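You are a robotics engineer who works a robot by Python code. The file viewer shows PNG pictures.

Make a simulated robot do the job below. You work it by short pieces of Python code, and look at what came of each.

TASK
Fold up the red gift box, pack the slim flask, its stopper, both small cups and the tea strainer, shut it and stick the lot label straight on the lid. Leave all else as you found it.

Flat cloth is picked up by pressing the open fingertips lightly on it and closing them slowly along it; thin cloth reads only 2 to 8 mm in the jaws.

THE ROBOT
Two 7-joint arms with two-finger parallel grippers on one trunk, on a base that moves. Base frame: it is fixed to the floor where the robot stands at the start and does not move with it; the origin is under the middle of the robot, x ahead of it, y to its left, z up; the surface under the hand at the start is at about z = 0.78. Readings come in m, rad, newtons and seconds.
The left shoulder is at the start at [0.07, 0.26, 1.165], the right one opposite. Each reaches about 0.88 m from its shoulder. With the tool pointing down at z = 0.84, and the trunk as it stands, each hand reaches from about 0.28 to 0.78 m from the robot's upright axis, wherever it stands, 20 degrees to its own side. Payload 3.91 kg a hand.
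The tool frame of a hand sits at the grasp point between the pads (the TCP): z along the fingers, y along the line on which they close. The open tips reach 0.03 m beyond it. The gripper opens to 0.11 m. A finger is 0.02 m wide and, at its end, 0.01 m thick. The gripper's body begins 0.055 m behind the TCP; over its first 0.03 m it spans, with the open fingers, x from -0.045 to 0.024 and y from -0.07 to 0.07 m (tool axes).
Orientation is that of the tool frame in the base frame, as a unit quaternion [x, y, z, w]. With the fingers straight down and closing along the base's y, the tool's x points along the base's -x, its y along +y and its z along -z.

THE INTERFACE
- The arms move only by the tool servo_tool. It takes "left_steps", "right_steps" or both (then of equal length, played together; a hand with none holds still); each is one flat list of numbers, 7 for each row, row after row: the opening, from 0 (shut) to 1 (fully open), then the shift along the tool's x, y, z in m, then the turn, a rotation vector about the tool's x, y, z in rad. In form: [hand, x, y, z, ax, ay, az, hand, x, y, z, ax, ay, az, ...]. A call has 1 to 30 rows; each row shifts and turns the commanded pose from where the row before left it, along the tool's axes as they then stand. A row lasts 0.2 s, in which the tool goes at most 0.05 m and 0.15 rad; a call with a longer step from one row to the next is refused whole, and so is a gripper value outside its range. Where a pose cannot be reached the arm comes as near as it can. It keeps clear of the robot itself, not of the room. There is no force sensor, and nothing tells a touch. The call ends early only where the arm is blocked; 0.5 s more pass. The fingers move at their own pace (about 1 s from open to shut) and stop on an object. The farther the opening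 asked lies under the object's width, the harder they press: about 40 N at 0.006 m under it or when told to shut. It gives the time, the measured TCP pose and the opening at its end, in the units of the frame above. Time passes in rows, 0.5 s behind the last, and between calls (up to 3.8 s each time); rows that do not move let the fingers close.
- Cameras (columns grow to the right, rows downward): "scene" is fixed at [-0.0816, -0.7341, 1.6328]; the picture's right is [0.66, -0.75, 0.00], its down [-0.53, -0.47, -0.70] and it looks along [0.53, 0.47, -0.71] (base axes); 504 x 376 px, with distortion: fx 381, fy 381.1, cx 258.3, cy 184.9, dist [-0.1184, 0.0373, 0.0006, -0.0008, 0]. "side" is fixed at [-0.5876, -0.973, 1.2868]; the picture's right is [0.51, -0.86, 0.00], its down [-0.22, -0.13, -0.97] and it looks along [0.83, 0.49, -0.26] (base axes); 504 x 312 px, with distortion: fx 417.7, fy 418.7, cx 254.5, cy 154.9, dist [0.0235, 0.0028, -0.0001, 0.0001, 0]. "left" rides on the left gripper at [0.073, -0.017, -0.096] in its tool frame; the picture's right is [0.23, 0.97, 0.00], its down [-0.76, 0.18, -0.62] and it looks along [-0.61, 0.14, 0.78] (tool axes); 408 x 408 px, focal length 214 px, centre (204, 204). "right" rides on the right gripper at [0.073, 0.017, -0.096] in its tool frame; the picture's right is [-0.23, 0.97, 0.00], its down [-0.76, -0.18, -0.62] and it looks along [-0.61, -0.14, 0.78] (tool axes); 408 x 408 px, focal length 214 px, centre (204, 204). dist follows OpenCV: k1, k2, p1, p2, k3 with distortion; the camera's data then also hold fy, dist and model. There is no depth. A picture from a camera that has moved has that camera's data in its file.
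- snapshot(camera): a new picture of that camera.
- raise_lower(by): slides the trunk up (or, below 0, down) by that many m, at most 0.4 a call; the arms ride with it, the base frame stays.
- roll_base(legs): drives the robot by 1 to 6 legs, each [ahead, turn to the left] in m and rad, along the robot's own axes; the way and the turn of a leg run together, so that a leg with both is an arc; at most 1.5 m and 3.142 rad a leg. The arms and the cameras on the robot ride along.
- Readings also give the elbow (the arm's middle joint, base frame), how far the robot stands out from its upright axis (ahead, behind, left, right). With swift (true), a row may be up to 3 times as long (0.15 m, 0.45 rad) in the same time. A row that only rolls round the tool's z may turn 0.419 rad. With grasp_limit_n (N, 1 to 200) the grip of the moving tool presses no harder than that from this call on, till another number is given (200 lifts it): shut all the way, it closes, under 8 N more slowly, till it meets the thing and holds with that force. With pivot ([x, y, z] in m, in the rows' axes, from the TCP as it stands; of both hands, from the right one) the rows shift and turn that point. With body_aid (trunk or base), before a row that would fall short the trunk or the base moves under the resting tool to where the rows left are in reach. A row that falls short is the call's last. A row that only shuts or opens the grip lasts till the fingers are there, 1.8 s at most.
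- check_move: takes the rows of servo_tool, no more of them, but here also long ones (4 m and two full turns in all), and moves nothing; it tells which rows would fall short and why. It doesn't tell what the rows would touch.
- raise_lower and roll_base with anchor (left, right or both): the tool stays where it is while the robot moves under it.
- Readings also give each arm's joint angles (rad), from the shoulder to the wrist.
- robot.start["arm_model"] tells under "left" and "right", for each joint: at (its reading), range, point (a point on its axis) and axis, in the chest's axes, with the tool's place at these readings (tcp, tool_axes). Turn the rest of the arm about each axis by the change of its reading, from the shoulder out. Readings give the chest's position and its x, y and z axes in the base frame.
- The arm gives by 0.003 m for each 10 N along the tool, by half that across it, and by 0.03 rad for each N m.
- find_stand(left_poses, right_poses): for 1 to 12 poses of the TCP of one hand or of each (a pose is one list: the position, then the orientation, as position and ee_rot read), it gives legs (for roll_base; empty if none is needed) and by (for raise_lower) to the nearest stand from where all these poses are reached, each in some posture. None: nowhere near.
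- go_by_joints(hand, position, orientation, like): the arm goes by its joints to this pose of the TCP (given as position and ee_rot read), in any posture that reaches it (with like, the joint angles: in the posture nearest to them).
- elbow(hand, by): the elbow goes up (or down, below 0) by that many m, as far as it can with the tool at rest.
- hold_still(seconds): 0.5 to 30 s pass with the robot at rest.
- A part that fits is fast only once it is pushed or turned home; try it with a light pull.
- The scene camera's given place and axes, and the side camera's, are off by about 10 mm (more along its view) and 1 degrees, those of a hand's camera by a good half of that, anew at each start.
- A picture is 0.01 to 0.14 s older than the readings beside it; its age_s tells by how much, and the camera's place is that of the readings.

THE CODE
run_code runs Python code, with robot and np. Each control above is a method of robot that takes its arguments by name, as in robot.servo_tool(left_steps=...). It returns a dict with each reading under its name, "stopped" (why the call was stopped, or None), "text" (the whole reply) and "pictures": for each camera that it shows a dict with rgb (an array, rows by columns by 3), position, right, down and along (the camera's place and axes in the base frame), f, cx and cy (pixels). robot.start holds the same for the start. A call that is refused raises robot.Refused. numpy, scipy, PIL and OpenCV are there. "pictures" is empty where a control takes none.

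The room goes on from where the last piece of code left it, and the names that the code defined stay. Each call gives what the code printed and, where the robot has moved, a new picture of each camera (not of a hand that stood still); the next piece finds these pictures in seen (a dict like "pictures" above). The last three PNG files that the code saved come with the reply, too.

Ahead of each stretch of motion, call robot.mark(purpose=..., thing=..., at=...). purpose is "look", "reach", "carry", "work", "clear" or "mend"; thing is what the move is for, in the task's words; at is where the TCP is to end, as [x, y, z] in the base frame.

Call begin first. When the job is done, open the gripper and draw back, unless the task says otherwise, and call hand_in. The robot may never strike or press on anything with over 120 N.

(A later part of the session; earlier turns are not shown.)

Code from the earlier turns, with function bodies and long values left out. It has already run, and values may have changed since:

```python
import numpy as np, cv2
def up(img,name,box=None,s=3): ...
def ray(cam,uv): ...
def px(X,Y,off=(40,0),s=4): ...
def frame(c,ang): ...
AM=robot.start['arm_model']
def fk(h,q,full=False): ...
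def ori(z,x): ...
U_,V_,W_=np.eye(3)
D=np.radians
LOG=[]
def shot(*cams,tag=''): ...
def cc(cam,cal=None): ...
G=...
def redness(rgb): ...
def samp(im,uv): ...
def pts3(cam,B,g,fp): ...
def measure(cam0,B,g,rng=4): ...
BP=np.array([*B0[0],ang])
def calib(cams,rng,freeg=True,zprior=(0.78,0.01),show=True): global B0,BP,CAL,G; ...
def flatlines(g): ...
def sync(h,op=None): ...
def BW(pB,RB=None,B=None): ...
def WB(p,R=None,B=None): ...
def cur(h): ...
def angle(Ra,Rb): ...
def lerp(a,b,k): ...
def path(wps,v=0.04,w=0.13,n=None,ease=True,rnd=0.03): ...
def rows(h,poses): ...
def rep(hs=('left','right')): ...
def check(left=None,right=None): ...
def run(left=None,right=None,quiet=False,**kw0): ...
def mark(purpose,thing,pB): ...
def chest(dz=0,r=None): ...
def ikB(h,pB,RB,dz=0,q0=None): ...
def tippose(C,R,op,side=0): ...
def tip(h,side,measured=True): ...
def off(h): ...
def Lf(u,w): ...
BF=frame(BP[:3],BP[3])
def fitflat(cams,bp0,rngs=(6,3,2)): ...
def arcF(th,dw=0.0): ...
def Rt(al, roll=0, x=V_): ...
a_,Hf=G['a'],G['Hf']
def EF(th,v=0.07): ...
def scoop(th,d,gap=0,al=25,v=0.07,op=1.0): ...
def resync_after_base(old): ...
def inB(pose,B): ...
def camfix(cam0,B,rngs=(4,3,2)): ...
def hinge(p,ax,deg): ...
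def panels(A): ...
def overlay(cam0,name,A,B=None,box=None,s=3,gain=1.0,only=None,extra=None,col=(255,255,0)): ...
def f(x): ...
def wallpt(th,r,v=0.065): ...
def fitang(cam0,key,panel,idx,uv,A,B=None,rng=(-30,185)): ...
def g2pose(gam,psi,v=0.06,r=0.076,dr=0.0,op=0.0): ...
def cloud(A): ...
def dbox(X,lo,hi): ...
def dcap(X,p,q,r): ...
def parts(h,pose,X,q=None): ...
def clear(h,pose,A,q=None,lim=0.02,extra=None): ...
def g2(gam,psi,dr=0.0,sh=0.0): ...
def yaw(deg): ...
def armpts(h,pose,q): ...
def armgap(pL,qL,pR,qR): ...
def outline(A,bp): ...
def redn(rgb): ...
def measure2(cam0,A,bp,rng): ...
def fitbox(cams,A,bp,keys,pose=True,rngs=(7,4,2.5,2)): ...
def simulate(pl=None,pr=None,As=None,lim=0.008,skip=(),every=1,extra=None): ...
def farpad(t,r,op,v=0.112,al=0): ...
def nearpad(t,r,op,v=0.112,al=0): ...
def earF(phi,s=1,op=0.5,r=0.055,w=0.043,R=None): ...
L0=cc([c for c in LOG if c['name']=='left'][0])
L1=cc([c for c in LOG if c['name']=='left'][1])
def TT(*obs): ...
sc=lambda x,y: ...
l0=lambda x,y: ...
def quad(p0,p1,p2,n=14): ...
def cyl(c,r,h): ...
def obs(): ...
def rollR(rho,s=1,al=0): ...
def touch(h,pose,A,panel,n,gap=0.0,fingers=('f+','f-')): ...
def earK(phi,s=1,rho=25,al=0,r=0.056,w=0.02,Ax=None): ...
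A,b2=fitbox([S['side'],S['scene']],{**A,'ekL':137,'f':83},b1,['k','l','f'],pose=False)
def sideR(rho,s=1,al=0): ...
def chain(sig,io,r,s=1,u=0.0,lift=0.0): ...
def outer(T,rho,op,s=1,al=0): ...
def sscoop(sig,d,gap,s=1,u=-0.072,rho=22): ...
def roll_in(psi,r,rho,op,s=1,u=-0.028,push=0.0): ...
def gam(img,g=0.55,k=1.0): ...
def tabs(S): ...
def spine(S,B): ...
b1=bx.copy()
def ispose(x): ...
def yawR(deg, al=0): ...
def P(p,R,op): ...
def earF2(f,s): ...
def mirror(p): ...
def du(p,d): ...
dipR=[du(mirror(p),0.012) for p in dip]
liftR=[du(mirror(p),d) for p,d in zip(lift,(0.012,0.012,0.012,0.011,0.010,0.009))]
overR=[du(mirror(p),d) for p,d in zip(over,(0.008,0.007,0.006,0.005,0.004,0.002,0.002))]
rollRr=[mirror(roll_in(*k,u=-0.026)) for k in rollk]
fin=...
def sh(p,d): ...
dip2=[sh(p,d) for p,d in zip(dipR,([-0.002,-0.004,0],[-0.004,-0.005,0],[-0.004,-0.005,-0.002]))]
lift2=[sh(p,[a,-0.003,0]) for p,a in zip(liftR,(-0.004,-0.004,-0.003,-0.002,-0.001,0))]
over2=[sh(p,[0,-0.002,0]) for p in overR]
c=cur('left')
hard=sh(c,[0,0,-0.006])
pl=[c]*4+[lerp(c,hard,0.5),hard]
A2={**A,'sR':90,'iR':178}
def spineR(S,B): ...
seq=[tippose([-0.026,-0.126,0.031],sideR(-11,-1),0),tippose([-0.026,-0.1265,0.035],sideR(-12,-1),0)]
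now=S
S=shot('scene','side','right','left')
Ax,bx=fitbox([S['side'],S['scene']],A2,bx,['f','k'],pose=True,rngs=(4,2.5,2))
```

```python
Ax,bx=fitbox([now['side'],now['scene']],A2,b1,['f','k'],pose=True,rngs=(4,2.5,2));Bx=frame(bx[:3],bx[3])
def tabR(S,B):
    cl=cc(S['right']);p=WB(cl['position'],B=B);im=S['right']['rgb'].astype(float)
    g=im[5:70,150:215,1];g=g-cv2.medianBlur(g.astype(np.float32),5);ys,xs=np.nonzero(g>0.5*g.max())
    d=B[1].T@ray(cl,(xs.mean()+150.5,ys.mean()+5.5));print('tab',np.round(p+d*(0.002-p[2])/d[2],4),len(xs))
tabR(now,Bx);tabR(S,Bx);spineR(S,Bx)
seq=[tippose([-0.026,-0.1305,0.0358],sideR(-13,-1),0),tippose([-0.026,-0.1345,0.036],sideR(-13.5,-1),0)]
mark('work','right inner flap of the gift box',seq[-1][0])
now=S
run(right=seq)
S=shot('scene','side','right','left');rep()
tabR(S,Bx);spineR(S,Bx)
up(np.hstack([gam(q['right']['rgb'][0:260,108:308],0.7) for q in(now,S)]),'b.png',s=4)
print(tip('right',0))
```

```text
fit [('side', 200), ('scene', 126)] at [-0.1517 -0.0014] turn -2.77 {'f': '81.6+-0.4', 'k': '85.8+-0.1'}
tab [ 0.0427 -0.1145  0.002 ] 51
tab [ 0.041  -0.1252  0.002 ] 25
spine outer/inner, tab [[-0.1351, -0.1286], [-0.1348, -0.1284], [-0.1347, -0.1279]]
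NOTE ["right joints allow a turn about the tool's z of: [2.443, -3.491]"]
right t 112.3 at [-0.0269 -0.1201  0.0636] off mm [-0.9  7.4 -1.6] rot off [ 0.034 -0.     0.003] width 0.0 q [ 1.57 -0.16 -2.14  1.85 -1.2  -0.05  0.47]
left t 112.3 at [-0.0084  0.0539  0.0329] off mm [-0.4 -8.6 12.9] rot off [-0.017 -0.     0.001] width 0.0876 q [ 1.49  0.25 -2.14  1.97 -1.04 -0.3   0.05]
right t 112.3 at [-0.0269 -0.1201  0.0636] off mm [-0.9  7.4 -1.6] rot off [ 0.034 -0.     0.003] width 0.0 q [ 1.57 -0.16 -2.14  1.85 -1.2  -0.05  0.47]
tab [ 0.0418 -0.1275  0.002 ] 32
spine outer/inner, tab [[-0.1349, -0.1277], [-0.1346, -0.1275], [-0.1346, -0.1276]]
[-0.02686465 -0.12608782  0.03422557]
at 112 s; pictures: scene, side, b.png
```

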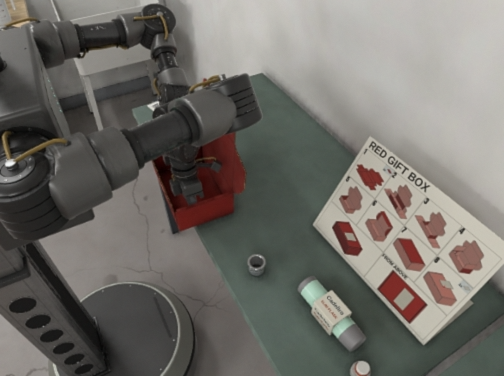

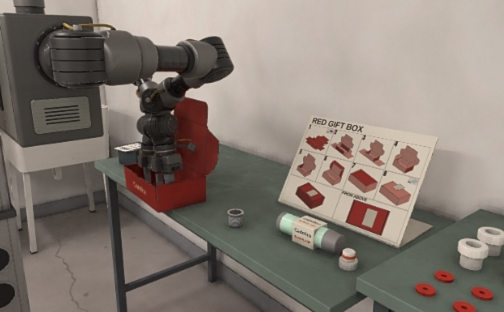

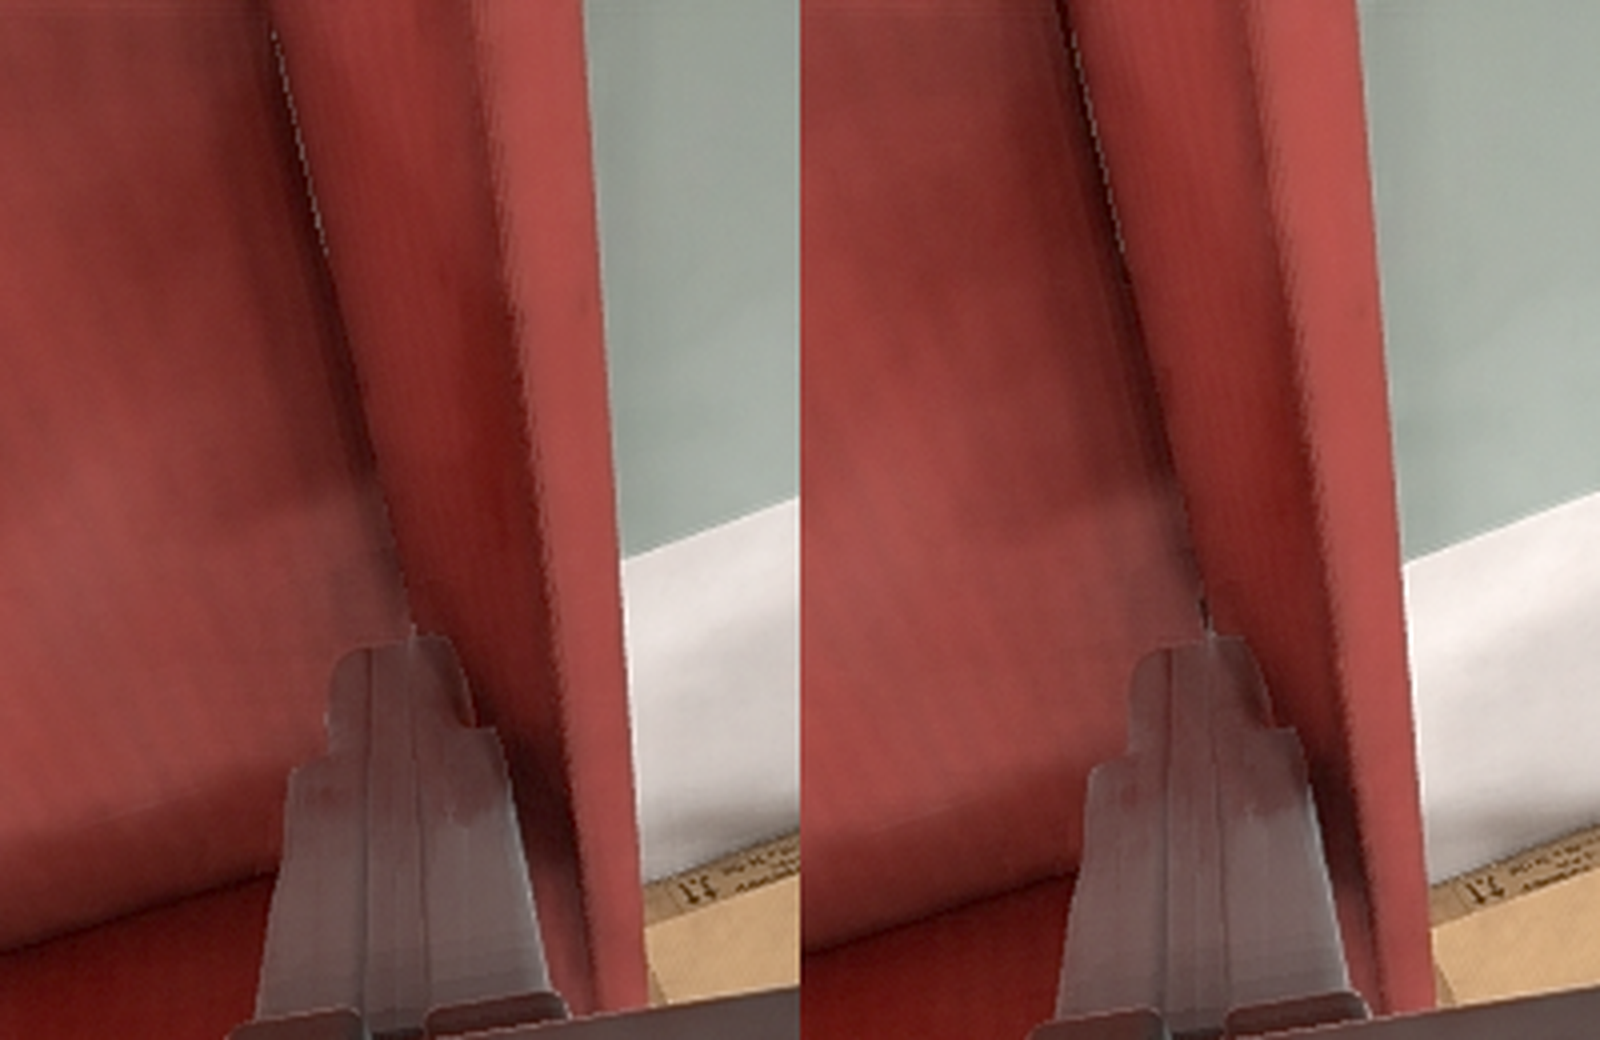

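```python
seq=[tippose([-0.027,v,w],sideR(r,-1),0) for v,w,r in[(-0.132,0.0305,-13.5),(-0.127,0.030,-12.5),(-0.119,0.031,-10.5),(-0.111,0.033,-7)]]
c=cur('left');pl=[c,sh(c,[0,-0.003,0.001]),sh(c,[0,-0.0065,0.005]),sh(c,[0,-0.0075,0.008])]
mark('work','right inner flap of the gift box',seq[-1][0])
now=S
run(left=pl,right=seq)
S=shot('scene','side','right','left')
A.update(sR=90,iR=180,k=85.8,f=85)
Ax,bx=fitbox([S['side'],S['scene']],A,bx,['f','k'],pose=True,rngs=(3,2.5,2));Bx=frame(bx[:3],bx[3])
tabR(S,Bx);spineR(S,Bx)
up(np.hstack([gam(q['right']['rgb'][0:260,108:308],0.7) for q in(now,S)]),'b.png',s=4)
overlay(S['side'],'a.png',Ax,B=Bx,box=(80,100,260,250),s=6,gain=1.4)
up(gam(S['left']['rgb'],0.7),'c.png',s=3)
```

```text
NOTE ["left joints allow a turn about the tool's z of: [3.142, -2.967]", "right joints allow a turn about the tool's z of: [2.618, -3.491]"]
left t 113.8 at [-0.0084  0.0538  0.0331] off mm [-0.4 -1.2  5.1] rot off [-0.017 -0.     0.001] width 0.0876 q [ 1.49  0.25 -2.14  1.98 -1.05 -0.3   0.05]
right t 113.8 at [-0.0294 -0.1071  0.0644] off mm [-2.4  0.2  1.6] rot off [ 0.    -0.001  0.   ] width 0.0 q [ 1.57 -0.13 -2.11  1.88 -1.16 -0.11  0.46]
fit [('side', 205), ('scene', 149)] at [-0.1548 -0.0078] turn -2.64 {'f': '86.1+-0.6', 'k': '85.9+-0.2'}
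tab [ 0.0432 -0.1188  0.002 ] 25
spine outer/inner, tab [[-0.1278, -0.1201], [-0.1276, -0.1202], [-0.1272, -0.1198]]
at 114 s; pictures: scene, right, side, b.png, a.png, c.png
```

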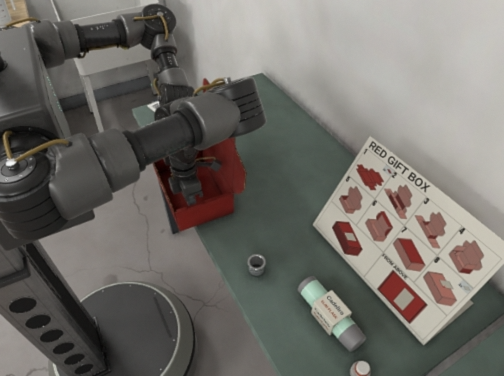

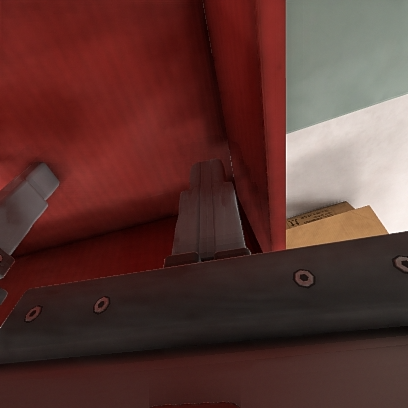

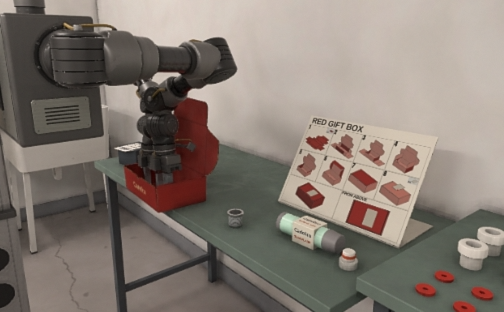

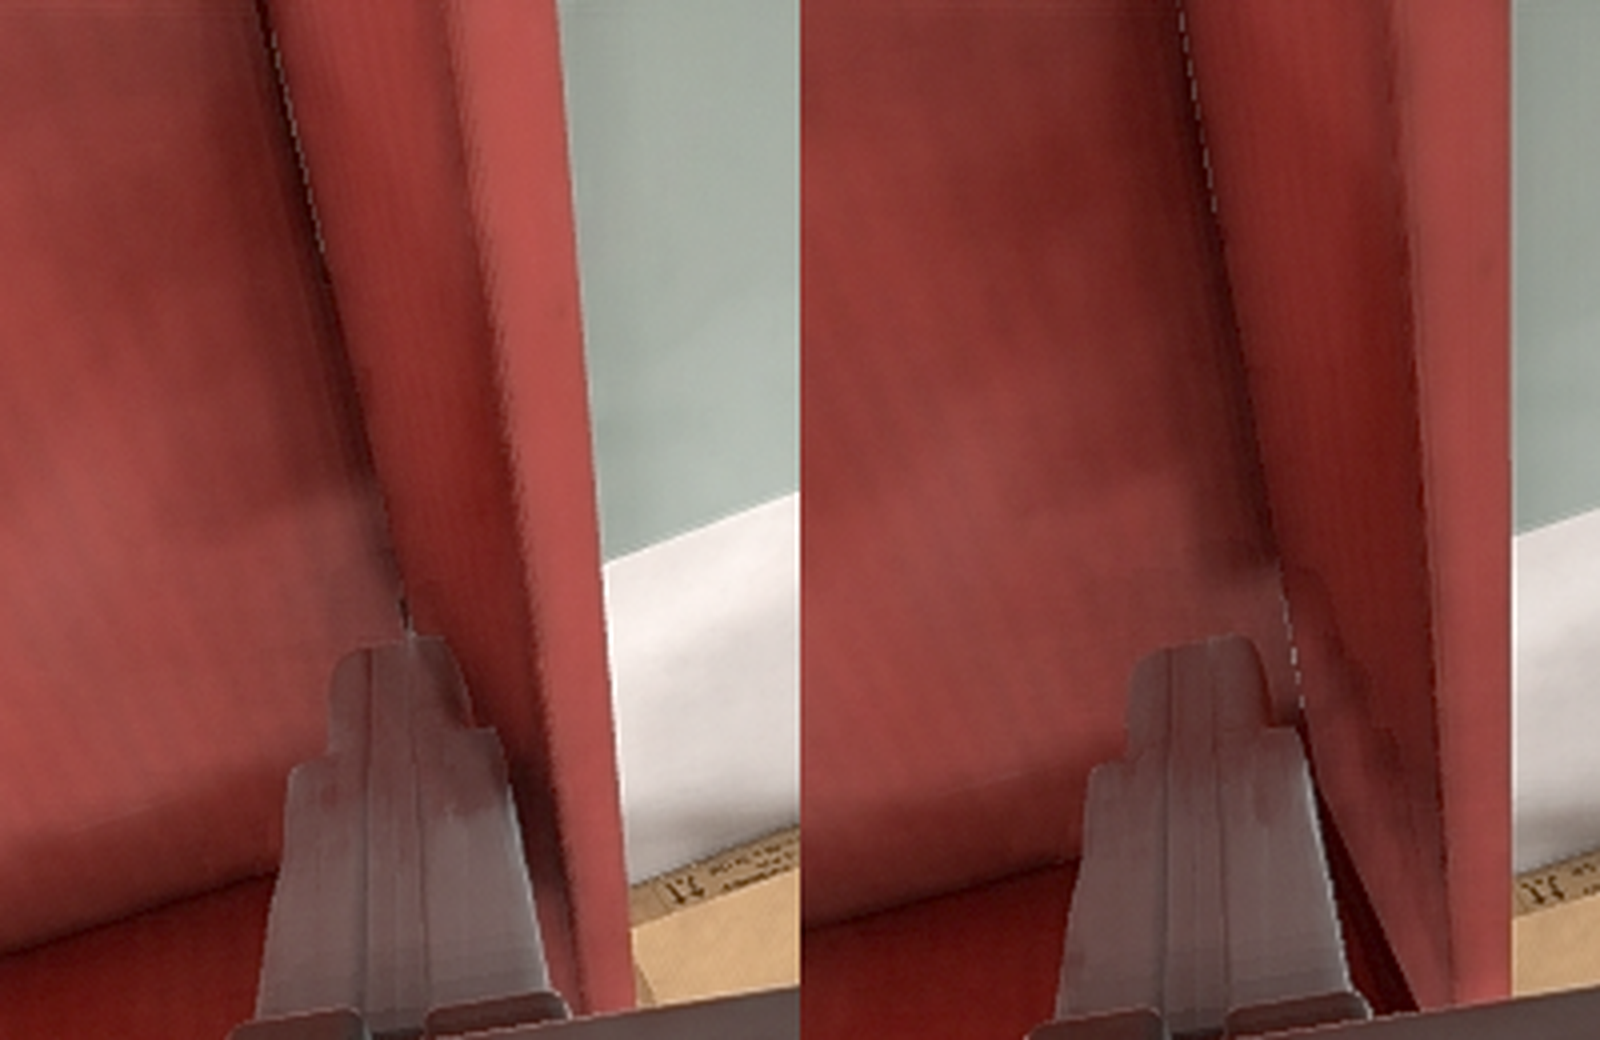

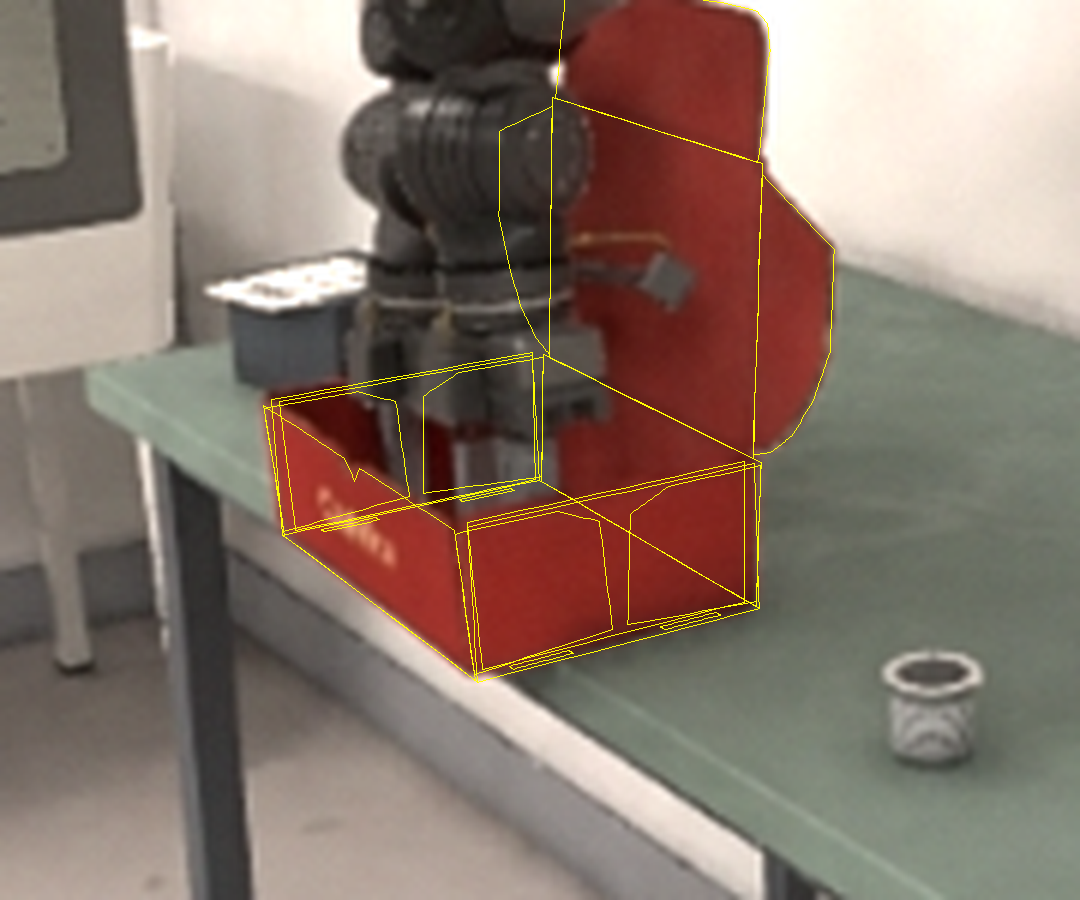

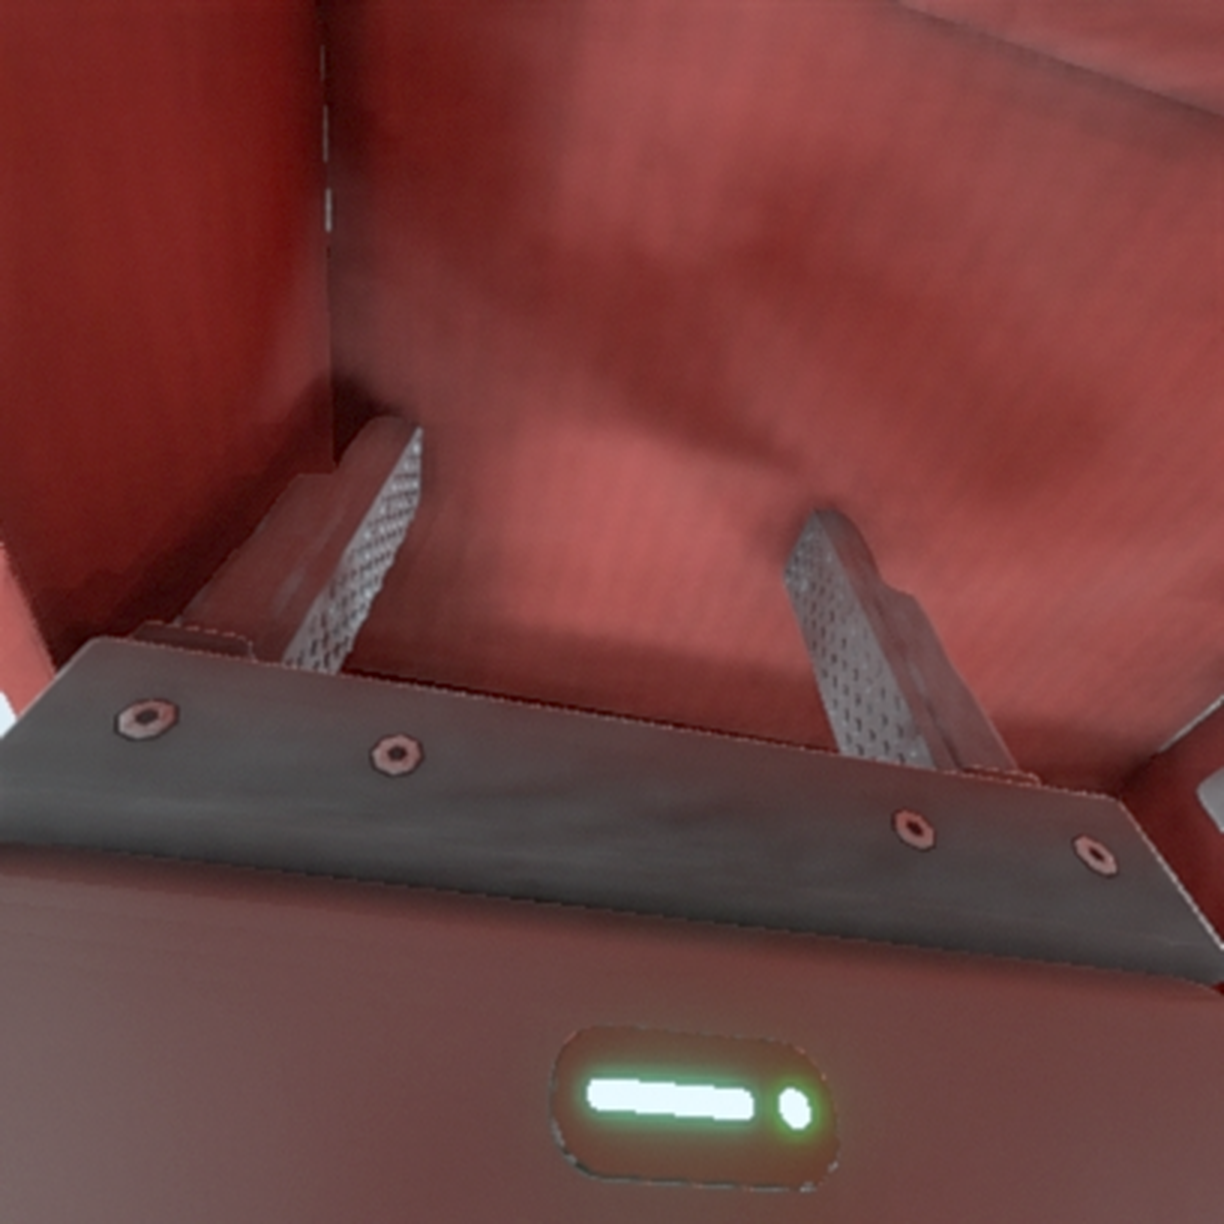

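```python
b1=np.r_[BW([-0.1517,-0.0014,0],B=BF),BP[3]+D(-2.77)];B0=frame(b1[:3],b1[3]);A.update(f=84.5,k=85.5)
rep()
def stack(name,n=6):
    cs=[shot(name)[name] for _ in range(n)];c=dict(cs[0]);c['rgb']=np.mean([x['rgb'] for x in cs],0).astype(np.uint8);return c
SCn,SDn=stack('scene'),stack('side')
up(SCn['rgb'],'a.png',box=(235,245,385,376),s=8)
up(SDn['rgb'],'b.png',box=(215,195,375,285),s=8)
up(SCn['rgb'],'c.png',box=(215,70,275,125),s=14)
```

```text
left t 113.8 at [-0.0088  0.0626  0.0331] off mm [-0.4 -1.2  5.1] rot off [-0.017  0.     0.001] width 0.0876 q [ 1.49  0.25 -2.14  1.98 -1.05 -0.3   0.05]
right t 113.8 at [-0.0303 -0.0983  0.0644] off mm [-2.4  0.2  1.6] rot off [ 0.    -0.001  0.   ] width 0.0 q [ 1.57 -0.13 -2.11  1.88 -1.16 -0.11  0.46]
at 114 s; pictures: a.png, b.png, c.png
```

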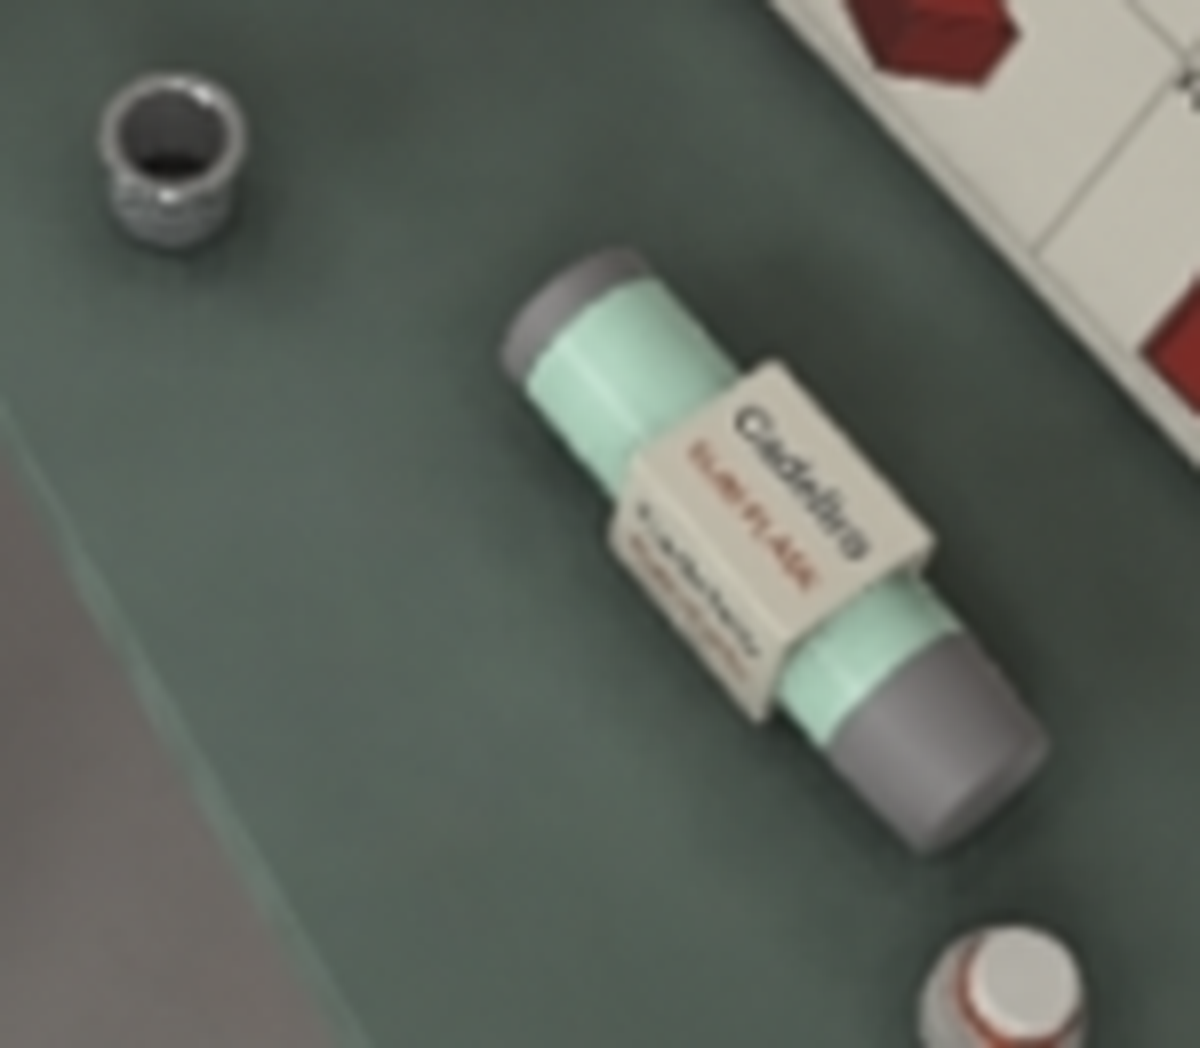

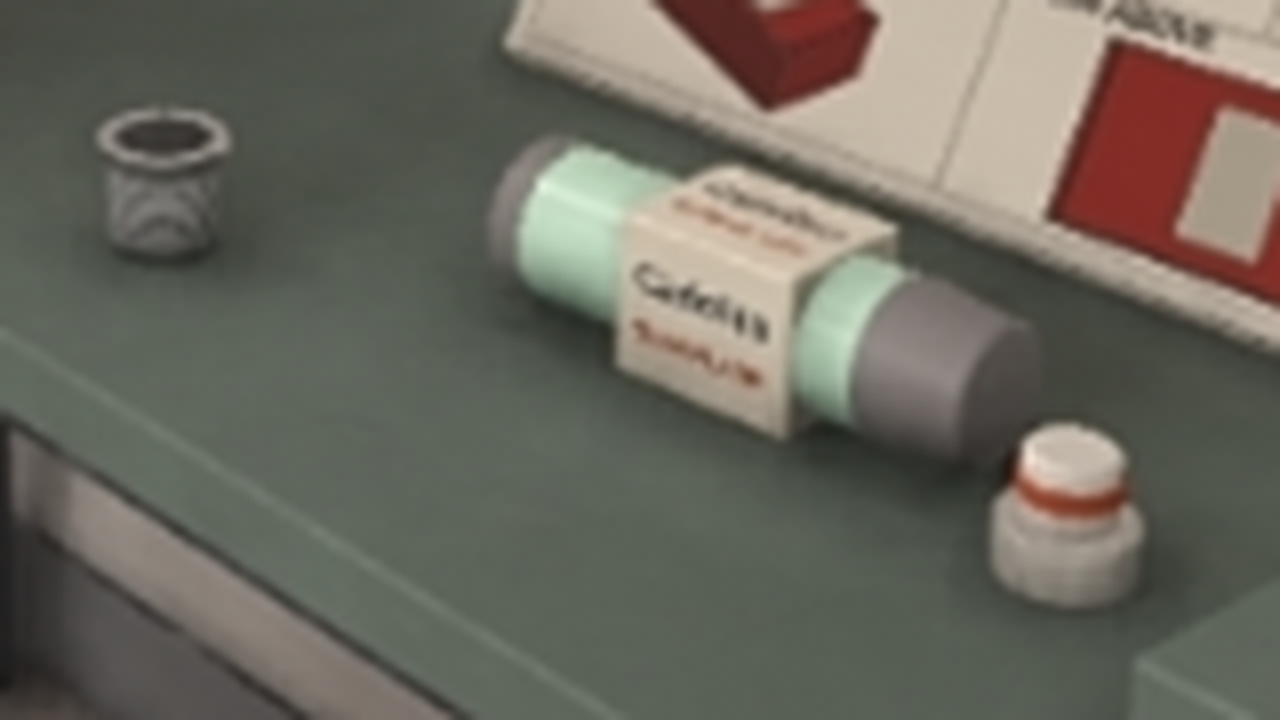

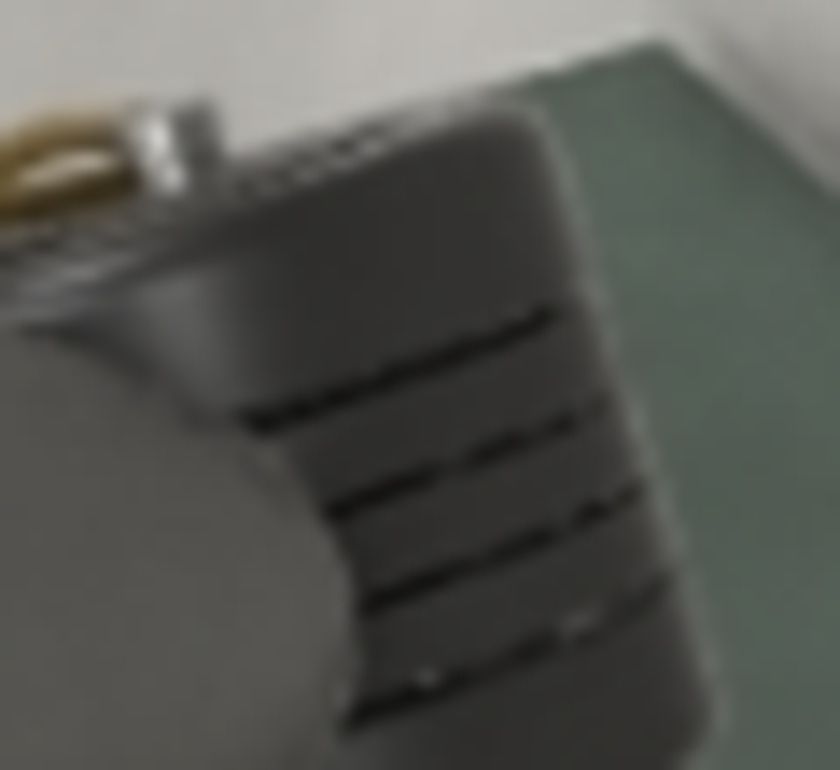

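```python
cs,cd=cc(SCn),cc(SDn)
def t2(a,b): return TT((cs,px(*a,(235,245),8)),(cd,px(*b,(215,195),8)))
Q=[t2(a,b) for a,b in[((637,455),(620,215)),((773,360),(725,163)),((937,540),(897,225)),((785,650),(793,275)),((608,538),(617,367)),((760,722),(785,440))]]
Q=np.array(Q);print('sleeve centre',Q[:4].mean(0),'len',np.linalg.norm(Q[0]-Q[3]),np.linalg.norm(Q[1]-Q[2]),'wid',np.linalg.norm(Q[0]-Q[1]),np.linalg.norm(Q[2]-Q[3]))
ax=(Q[0]-Q[3]+Q[1]-Q[2]+Q[4]-Q[5]);print('axis yaw from v',np.degrees(np.arctan2(-ax[0],ax[1])), 'from ends',np.degrees(np.arctan2((Q[1]-Q[0]+Q[2]-Q[3])[1],(Q[1]-Q[0]+Q[2]-Q[3])[0])))
print('end');t2((985,795),(1000,392));print('stopper');t2((1025,985),(1072,452));print('strainer');t2((174,135),(164,136))
```

```text
[-0.05   -0.5078  0.0485] [[np.float64(-0.2), np.float64(-0.0)], [np.float64(0.2), np.float64(0.0)]]
[ 0.0023 -0.5035  0.0506] [[np.float64(0.1), np.float64(0.0)], [np.float64(-0.1), np.float64(0.0)]]
[ 0.0088 -0.5733  0.051 ] [[np.float64(-0.0), np.float64(-0.0)], [np.float64(0.0), np.float64(-0.0)]]
[-0.0487 -0.5798  0.0535] [[np.float64(0.5), np.float64(0.1)], [np.float64(-0.4), np.float64(0.0)]]
[-0.051  -0.5073 -0.0055] [[np.float64(0.3), np.float64(0.1)], [np.float64(-0.3), np.float64(-0.0)]]
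[-0.0453 -0.5771 -0.0049] [[np.float64(0.1), np.float64(0.0)], [np.float64(-0.1), np.float64(0.0)]]
sleeve centre [-0.02191234 -0.54108313  0.05088287] len 0.07215835286295112 0.070097315624714 wid 0.052526411504254425 0.0578755291626932
axis yaw from v 3.6622267798095662 from ends 5.604575285392107
end
[-0.0135 -0.6339  0.024 ] [[np.float64(0.4), np.float64(0.1)], [np.float64(-0.4), np.float64(0.0)]]
stopper
[-0.0407 -0.682   0.0334] [[np.float64(0.3), np.float64(0.1)], [np.float64(-0.3), np.float64(0.0)]]
strainer
[-0.1107 -0.3416  0.0376] [[np.float64(0.0), np.float64(0.0)], [np.float64(-0.0), np.float64(-0.0)]]
at 114 s; pictures: none, as the robot has not moved
```

```python
def wid(cam,pxw,PB): 
    X=BW(PB,B=BF);return pxw/cam['f']*((X-cam['position'])@cam['along'])
print('stopper base',wid(cd,151/8,(-0.044,-0.685,0.01)),'knob',wid(cd,106/8,(-0.044,-0.685,0.03)),'ring',wid(cd,116/8,(-0.044,-0.685,0.025)))
print('strainer flange',wid(cd,134/8,(-0.113,-0.345,0.04)),'body',wid(cd,112/8,(-0.113,-0.345,0.03)),wid(cd,104/8,(-0.113,-0.345,0.005)))
scs=[c for c in LOG if c['name']=='scene'];print(len(scs))
vis=[c for c in scs[-22:] if c['rgb'][100:112,240:256].mean()<95 and c['rgb'][118:124,258:266,1].mean()>c['rgb'][118:124,258:266,0].mean()+5];print(len(vis))
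im=np.mean([c['rgb'] for c in vis],0).astype(np.uint8);up(gam(im,0.7),'a.png',box=(220,75,270,122),s=18)
up(gam(L0['rgb'],0.8),'b.png',s=3)
up(gam(L1['rgb'],0.8),'c.png',s=3)
```

```text
stopper base 0.04373055690647212 knob 0.03052859559768203 ring 0.03345507261634663
strainer flange 0.04692172022211732 body 0.03930779443934331 0.036708188213309755
50
4
at 114 s; pictures: a.png, b.png, c.png
```

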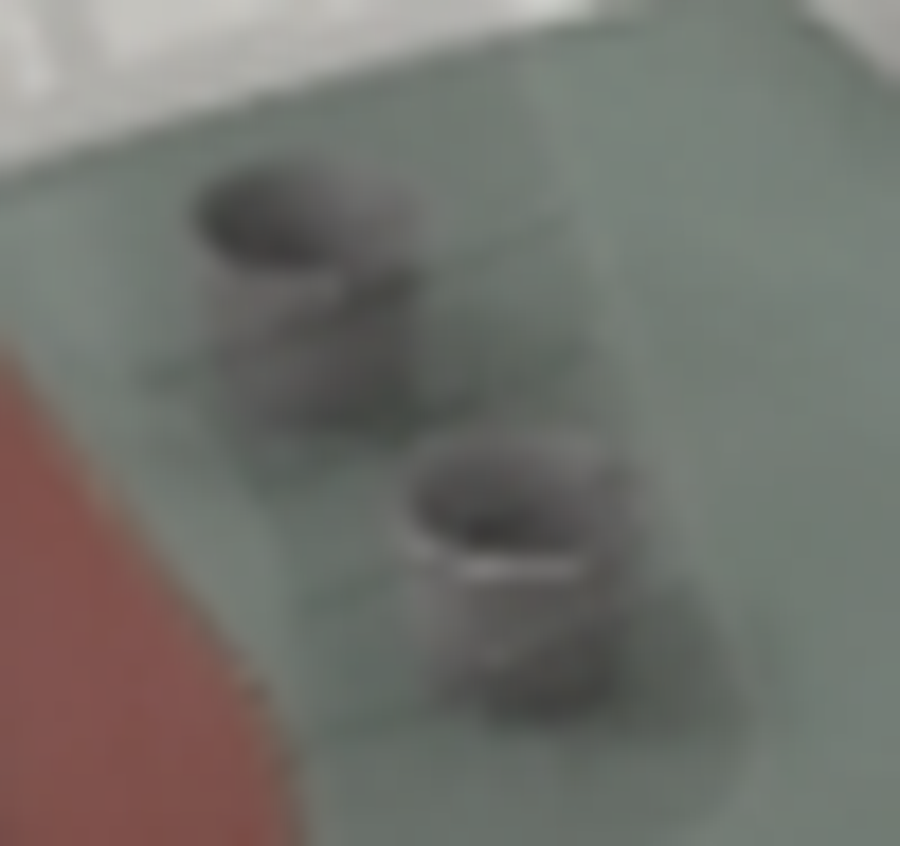

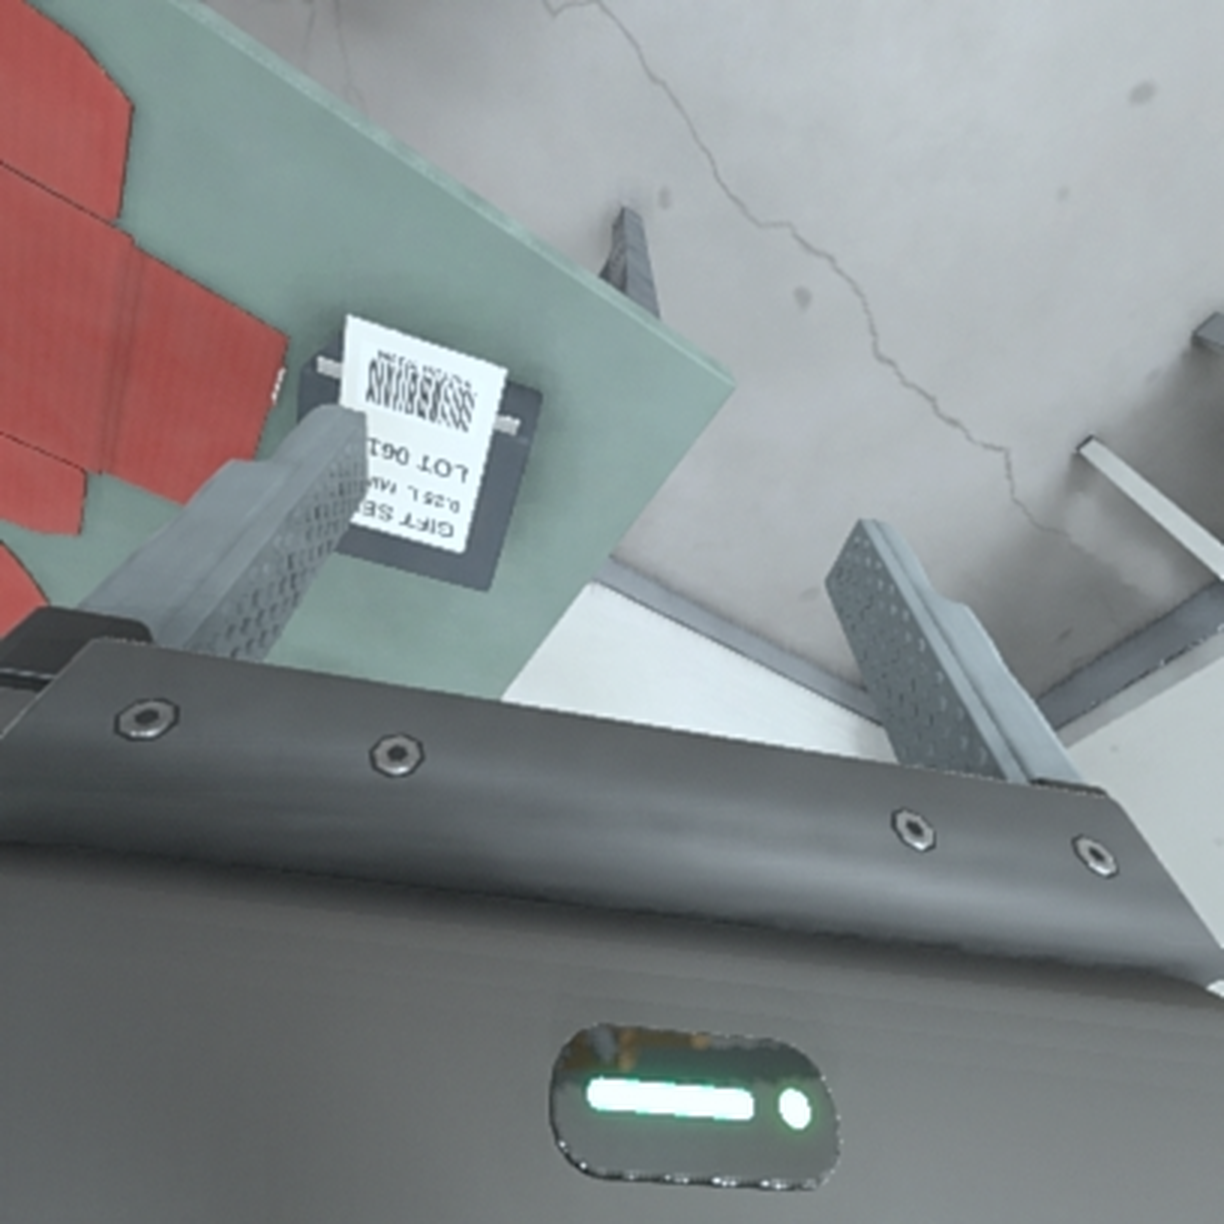

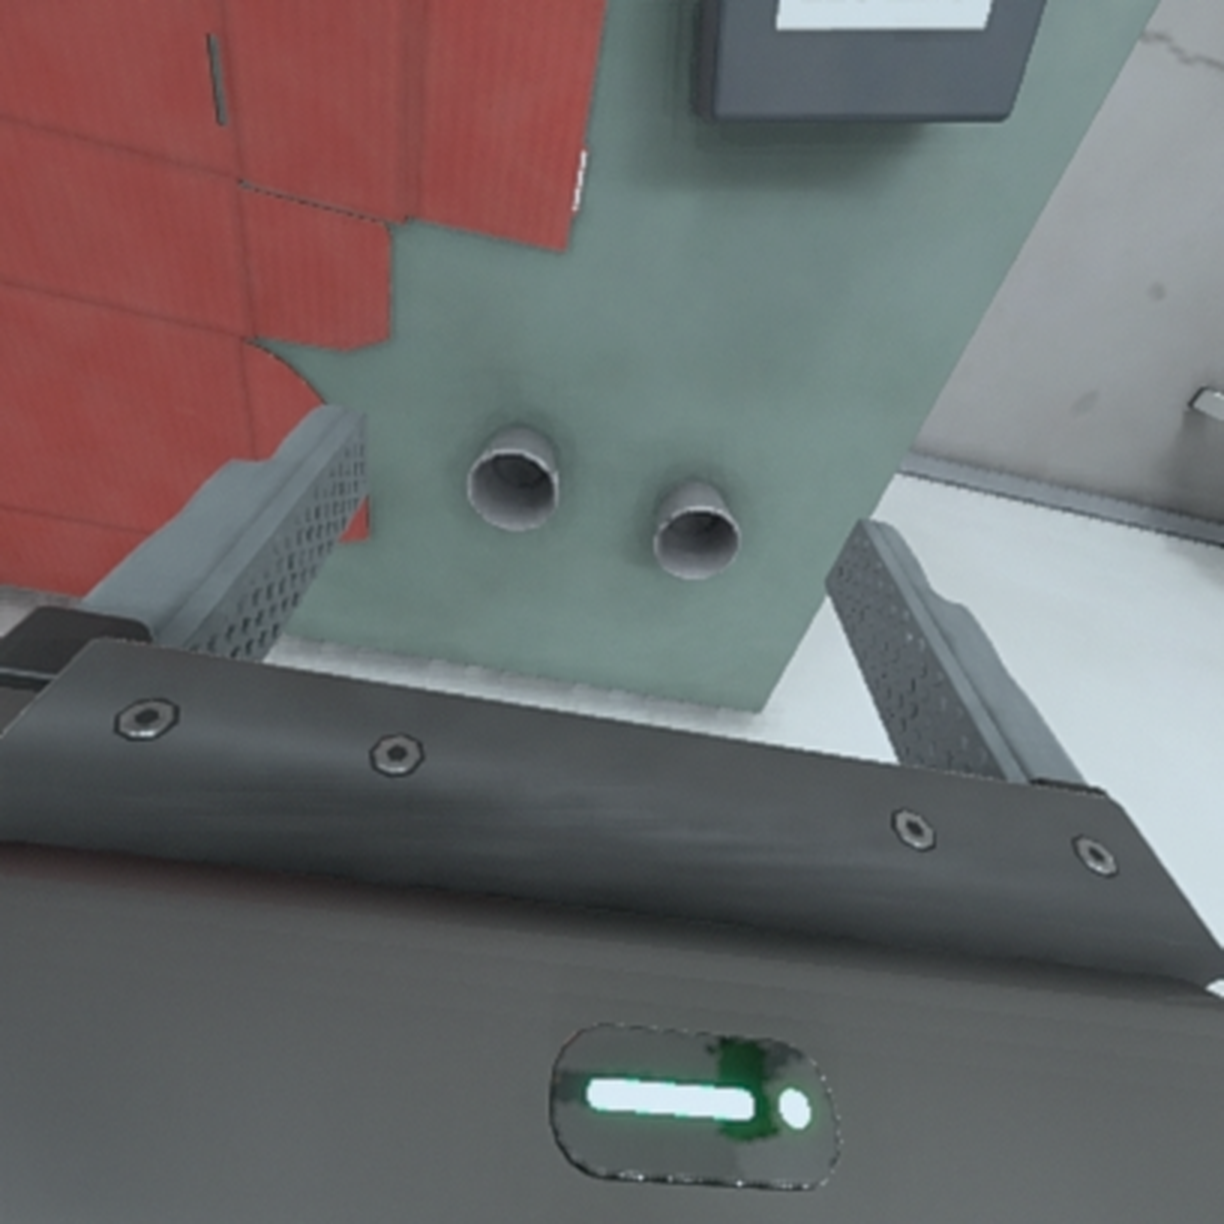

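```python
print(np.round(AM['right']['range'],2).tolist());print(np.round(AM['left']['range'],2).tolist())
def lidF(l,k=None):
    k=D(A['k'] if k is None else k);H=np.array([a_+G['Hb']*np.cos(k),0,0.00075+G['Hb']*np.sin(k)]);t=k+D(l)
    return H,np.array([np.cos(t),0,np.sin(t)]),np.array([-np.sin(t),0,np.cos(t)])      # hinge, along the lid, inward normal
def tuckpose(l,t,r=0.022,v=-0.112,op=0.0,s=-1):
    H,e,n=lidF(l);e2=np.cos(D(t))*e+np.sin(D(t))*n
    return (H+G['L']*e+r*e2+[0,v,0],ori(-s*V_,-e2),op)
def ikv(h,pose,d,dz,q0,dv=0):   # as if the box lay d further ahead
    return ikB(h,pose[0]+[d,dv,0],pose[1],dz,q0)
def lim(h,q): rg=np.array(AM[h]['range']);return np.minimum(q-rg[:,0],rg[:,1]-q)
for d in(-0.03,0.05,0.12):
  for dz in(0,):
    q=np.array([1.35,0.6,-1.88,1.68,-0.67,0.04,1.07]);print('distance',0.40+d)
    seq=[P([0.11,-0.2,0.13],rollR(r,-1),0) for r in(30,50,70,90)]+[P([0.04,-0.125,0.13],rollR(90,-1),0)]+[tuckpose(l,t) for l,t in[(0,0),(10,30),(20,60),(35,85),(50,98),(62,98)]]
    for p in seq:
        q,e,er=ikv('right',p,d,dz,q);c_,Rc=chest(dz);J=WB(fk('right',q,True)[2]@Rc.T+c_)-[d,0,0]
        print('  ',np.round(p[0],3),'err %.3f %.2f'%(e,er),np.round(q,2),'margin %.2f'%lim('right',q).min(),'elbow',np.round(J[3],2),'wrist',np.round(J[5],2))
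```

```text
[[-1.15, 2.97], [-0.4, 2.57], [-2.57, 2.57], [0.03, 2.51], [-1.47, 1.47], [-2.01, 2.01], [-3.0, 3.0]]
[[-1.15, 2.97], [-0.4, 2.57], [-2.57, 2.57], [0.03, 2.51], [-1.47, 1.47], [-2.01, 2.01], [-3.0, 3.0]]
distance 0.37
   [ 0.11 -0.2   0.13] err 0.000 0.00 [ 1.49  0.68 -1.85  1.95 -0.78 -0.02  1.25] margin 0.56 elbow [ 0.03 -0.54  0.43] wrist [ 0.11 -0.3   0.29]
   [ 0.11 -0.2   0.13] err 0.000 0.00 [ 1.32  0.83 -1.79  1.9  -0.48  0.16  1.03] margin 0.61 elbow [-0.01 -0.59  0.39] wrist [ 0.11 -0.35  0.25]
   [ 0.11 -0.2   0.13] err 0.000 0.00 [ 1.11  0.88 -1.73  1.79 -0.19  0.44  0.91] margin 0.72 elbow [-0.04 -0.61  0.34] wrist [ 0.11 -0.38  0.19]
   [ 0.11 -0.2   0.13] err 0.000 0.00 [ 0.88  0.84 -1.61  1.62  0.07  0.75  0.91] margin 0.89 elbow [-0.06 -0.59  0.29] wrist [ 0.11 -0.39  0.13]
   [ 0.04  -0.125  0.13 ] err 0.000 0.00 [ 0.82  0.77 -1.65  1.84  0.1   0.47  0.81] margin 0.67 elbow [-0.07 -0.58  0.26] wrist [ 0.04 -0.31  0.13]
   [ 0.102 -0.112  0.262] err 0.000 0.00 [ 1.06  0.79 -1.52  1.95 -0.02  0.37  1.16] margin 0.56 elbow [-0.03 -0.58  0.32] wrist [ 0.1  -0.3   0.26]
   [ 0.06  -0.112  0.258] err 0.000 0.00 [ 1.04  0.83 -1.59  2.08  0.03  0.28  0.42] margin 0.43 elbow [-0.04 -0.59  0.32] wrist [ 0.06 -0.3   0.26]
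   [ 0.024 -0.112  0.24 ] err 0.000 0.00 [ 1.    0.85 -1.65  2.15  0.08  0.23 -0.36] margin 0.36 elbow [-0.05 -0.6   0.31] wrist [ 0.02 -0.3   0.24]
   [-0.013 -0.112  0.209] err 0.000 0.00 [ 0.92  0.85 -1.73  2.18  0.14  0.21 -1.18] margin 0.33 elbow [-0.06 -0.6   0.3 ] wrist [-0.01 -0.3   0.21]
   [-0.039 -0.112  0.175] err 0.000 0.00 [ 0.85  0.83 -1.79  2.16  0.18  0.22 -1.77] margin 0.35 elbow [-0.07 -0.59  0.28] wrist [-0.04 -0.3   0.18]
   [-0.056 -0.112  0.147] err 0.000 0.00 [ 0.79  0.81 -1.83  2.12  0.22  0.25 -2.05] margin 0.39 elbow [-0.08 -0.59  0.26] wrist [-0.06 -0.3   0.15]
distance 0.45
   [ 0.11 -0.2   0.13] err 0.000 0.00 [ 1.51  0.58 -1.85  1.63 -0.8   0.17  1.11] margin 0.67 elbow [-0.03 -0.51  0.44] wrist [ 0.11 -0.3   0.29]
   [ 0.11 -0.2   0.13] err 0.000 0.00 [ 1.35  0.71 -1.76  1.59 -0.53  0.36  0.98] margin 0.80 elbow [-0.06 -0.55  0.39] wrist [ 0.11 -0.35  0.25]
   [ 0.11 -0.2   0.13] err 0.000 0.00 [ 1.14  0.75 -1.65  1.49 -0.29  0.62  0.91] margin 0.92 elbow [-0.09 -0.57  0.34] wrist [ 0.11 -0.38  0.19]
   [ 0.11 -0.2   0.13] err 0.000 0.00 [ 0.91  0.7  -1.47  1.31 -0.08  0.92  0.91] margin 1.08 elbow [-0.11 -0.55  0.28] wrist [ 0.11 -0.39  0.13]
   [ 0.04  -0.125  0.13 ] err 0.000 0.00 [ 0.84  0.68 -1.49  1.59 -0.04  0.63  0.86] margin 0.92 elbow [-0.12 -0.55  0.26] wrist [ 0.04 -0.31  0.13]
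   [ 0.102 -0.112  0.262] err 0.000 0.00 [ 1.05  0.68 -1.37  1.66 -0.16  0.56  1.17] margin 0.85 elbow [-0.08 -0.55  0.32] wrist [ 0.1  -0.3   0.26]
   [ 0.06  -0.112  0.258] err 0.000 0.00 [ 1.06  0.74 -1.48  1.81 -0.05  0.46  0.48] margin 0.70 elbow [-0.09 -0.56  0.32] wrist [ 0.06 -0.3   0.26]
   [ 0.024 -0.112  0.24 ] err 0.000 0.00 [ 1.06  0.78 -1.59  1.91  0.04  0.4  -0.26] margin 0.61 elbow [-0.1  -0.57  0.32] wrist [ 0.02 -0.3   0.24]
   [-0.013 -0.112  0.209] err 0.000 0.00 [ 1.02  0.79 -1.7   1.96  0.13  0.37 -1.04] margin 0.55 elbow [-0.11 -0.58  0.31] wrist [-0.01 -0.3   0.21]
   [-0.039 -0.112  0.175] err 0.000 0.00 [ 0.98  0.78 -1.79  1.96  0.2   0.37 -1.6 ] margin 0.56 elbow [-0.12 -0.58  0.3 ] wrist [-0.04 -0.3   0.18]
   [-0.056 -0.112  0.147] err 0.000 0.00 [ 0.93  0.76 -1.84  1.93  0.24  0.38 -1.87] margin 0.59 elbow [-0.12 -0.57  0.28] wrist [-0.06 -0.3   0.15]
distance 0.52
   [ 0.11 -0.2   0.13] err 0.000 0.00 [ 1.53  0.45 -1.9   1.28 -0.79  0.38  0.99] margin 0.66 elbow [-0.08 -0.47  0.44] wrist [ 0.11 -0.3   0.29]
   [ 0.11 -0.2   0.13] err 0.000 0.00 [ 1.38  0.57 -1.78  1.25 -0.58  0.56  0.91] margin 0.79 elbow [-0.1  -0.51  0.39] wrist [ 0.11 -0.35  0.25]
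   [ 0.11 -0.2   0.13] err 0.000 0.00 [ 1.18  0.6  -1.62  1.13 -0.38  0.81  0.86] margin 0.94 elbow [-0.12 -0.52  0.34] wrist [ 0.11 -0.38  0.19]
   [ 0.11 -0.2   0.13] err 0.000 0.00 [ 0.99  0.52 -1.43  0.92 -0.24  1.13  0.84] margin 0.88 elbow [-0.14 -0.49  0.28] wrist [ 0.11 -0.39  0.13]
   [ 0.04  -0.125  0.13 ] err 0.000 0.00 [ 0.88  0.57 -1.39  1.31 -0.18  0.79  0.85] margin 0.97 elbow [-0.17 -0.51  0.26] wrist [ 0.04 -0.31  0.13]
   [ 0.102 -0.112  0.262] err 0.000 0.00 [ 1.09  0.55 -1.29  1.34 -0.31  0.74  1.1 ] margin 0.95 elbow [-0.13 -0.5   0.32] wrist [ 0.1  -0.3   0.26]
   [ 0.06  -0.112  0.258] err 0.000 0.00 [ 1.1   0.64 -1.42  1.54 -0.13  0.63  0.49] margin 0.98 elbow [-0.14 -0.53  0.32] wrist [ 0.06 -0.3   0.26]
   [ 0.024 -0.112  0.24 ] err 0.000 0.00 [ 1.11  0.69 -1.56  1.65  0.01  0.57 -0.19] margin 0.86 elbow [-0.15 -0.55  0.33] wrist [ 0.02 -0.3   0.24]
   [-0.013 -0.112  0.209] err 0.000 0.00 [ 1.1   0.71 -1.71  1.73  0.15  0.52 -0.93] margin 0.79 elbow [-0.16 -0.55  0.32] wrist [-0.01 -0.3   0.21]
   [-0.039 -0.112  0.175] err 0.000 0.00 [ 1.08  0.7  -1.82  1.74  0.25  0.5  -1.46] margin 0.74 elbow [-0.16 -0.55  0.31] wrist [-0.04 -0.3   0.18]
   [-0.056 -0.112  0.147] err 0.000 0.00 [ 1.04  0.69 -1.88  1.72  0.31  0.51 -1.71] margin 0.69 elbow [-0.16 -0.55  0.3 ] wrist [-0.06 -0.3   0.15]
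at 114 s; pictures: none, as the robot has not moved
```

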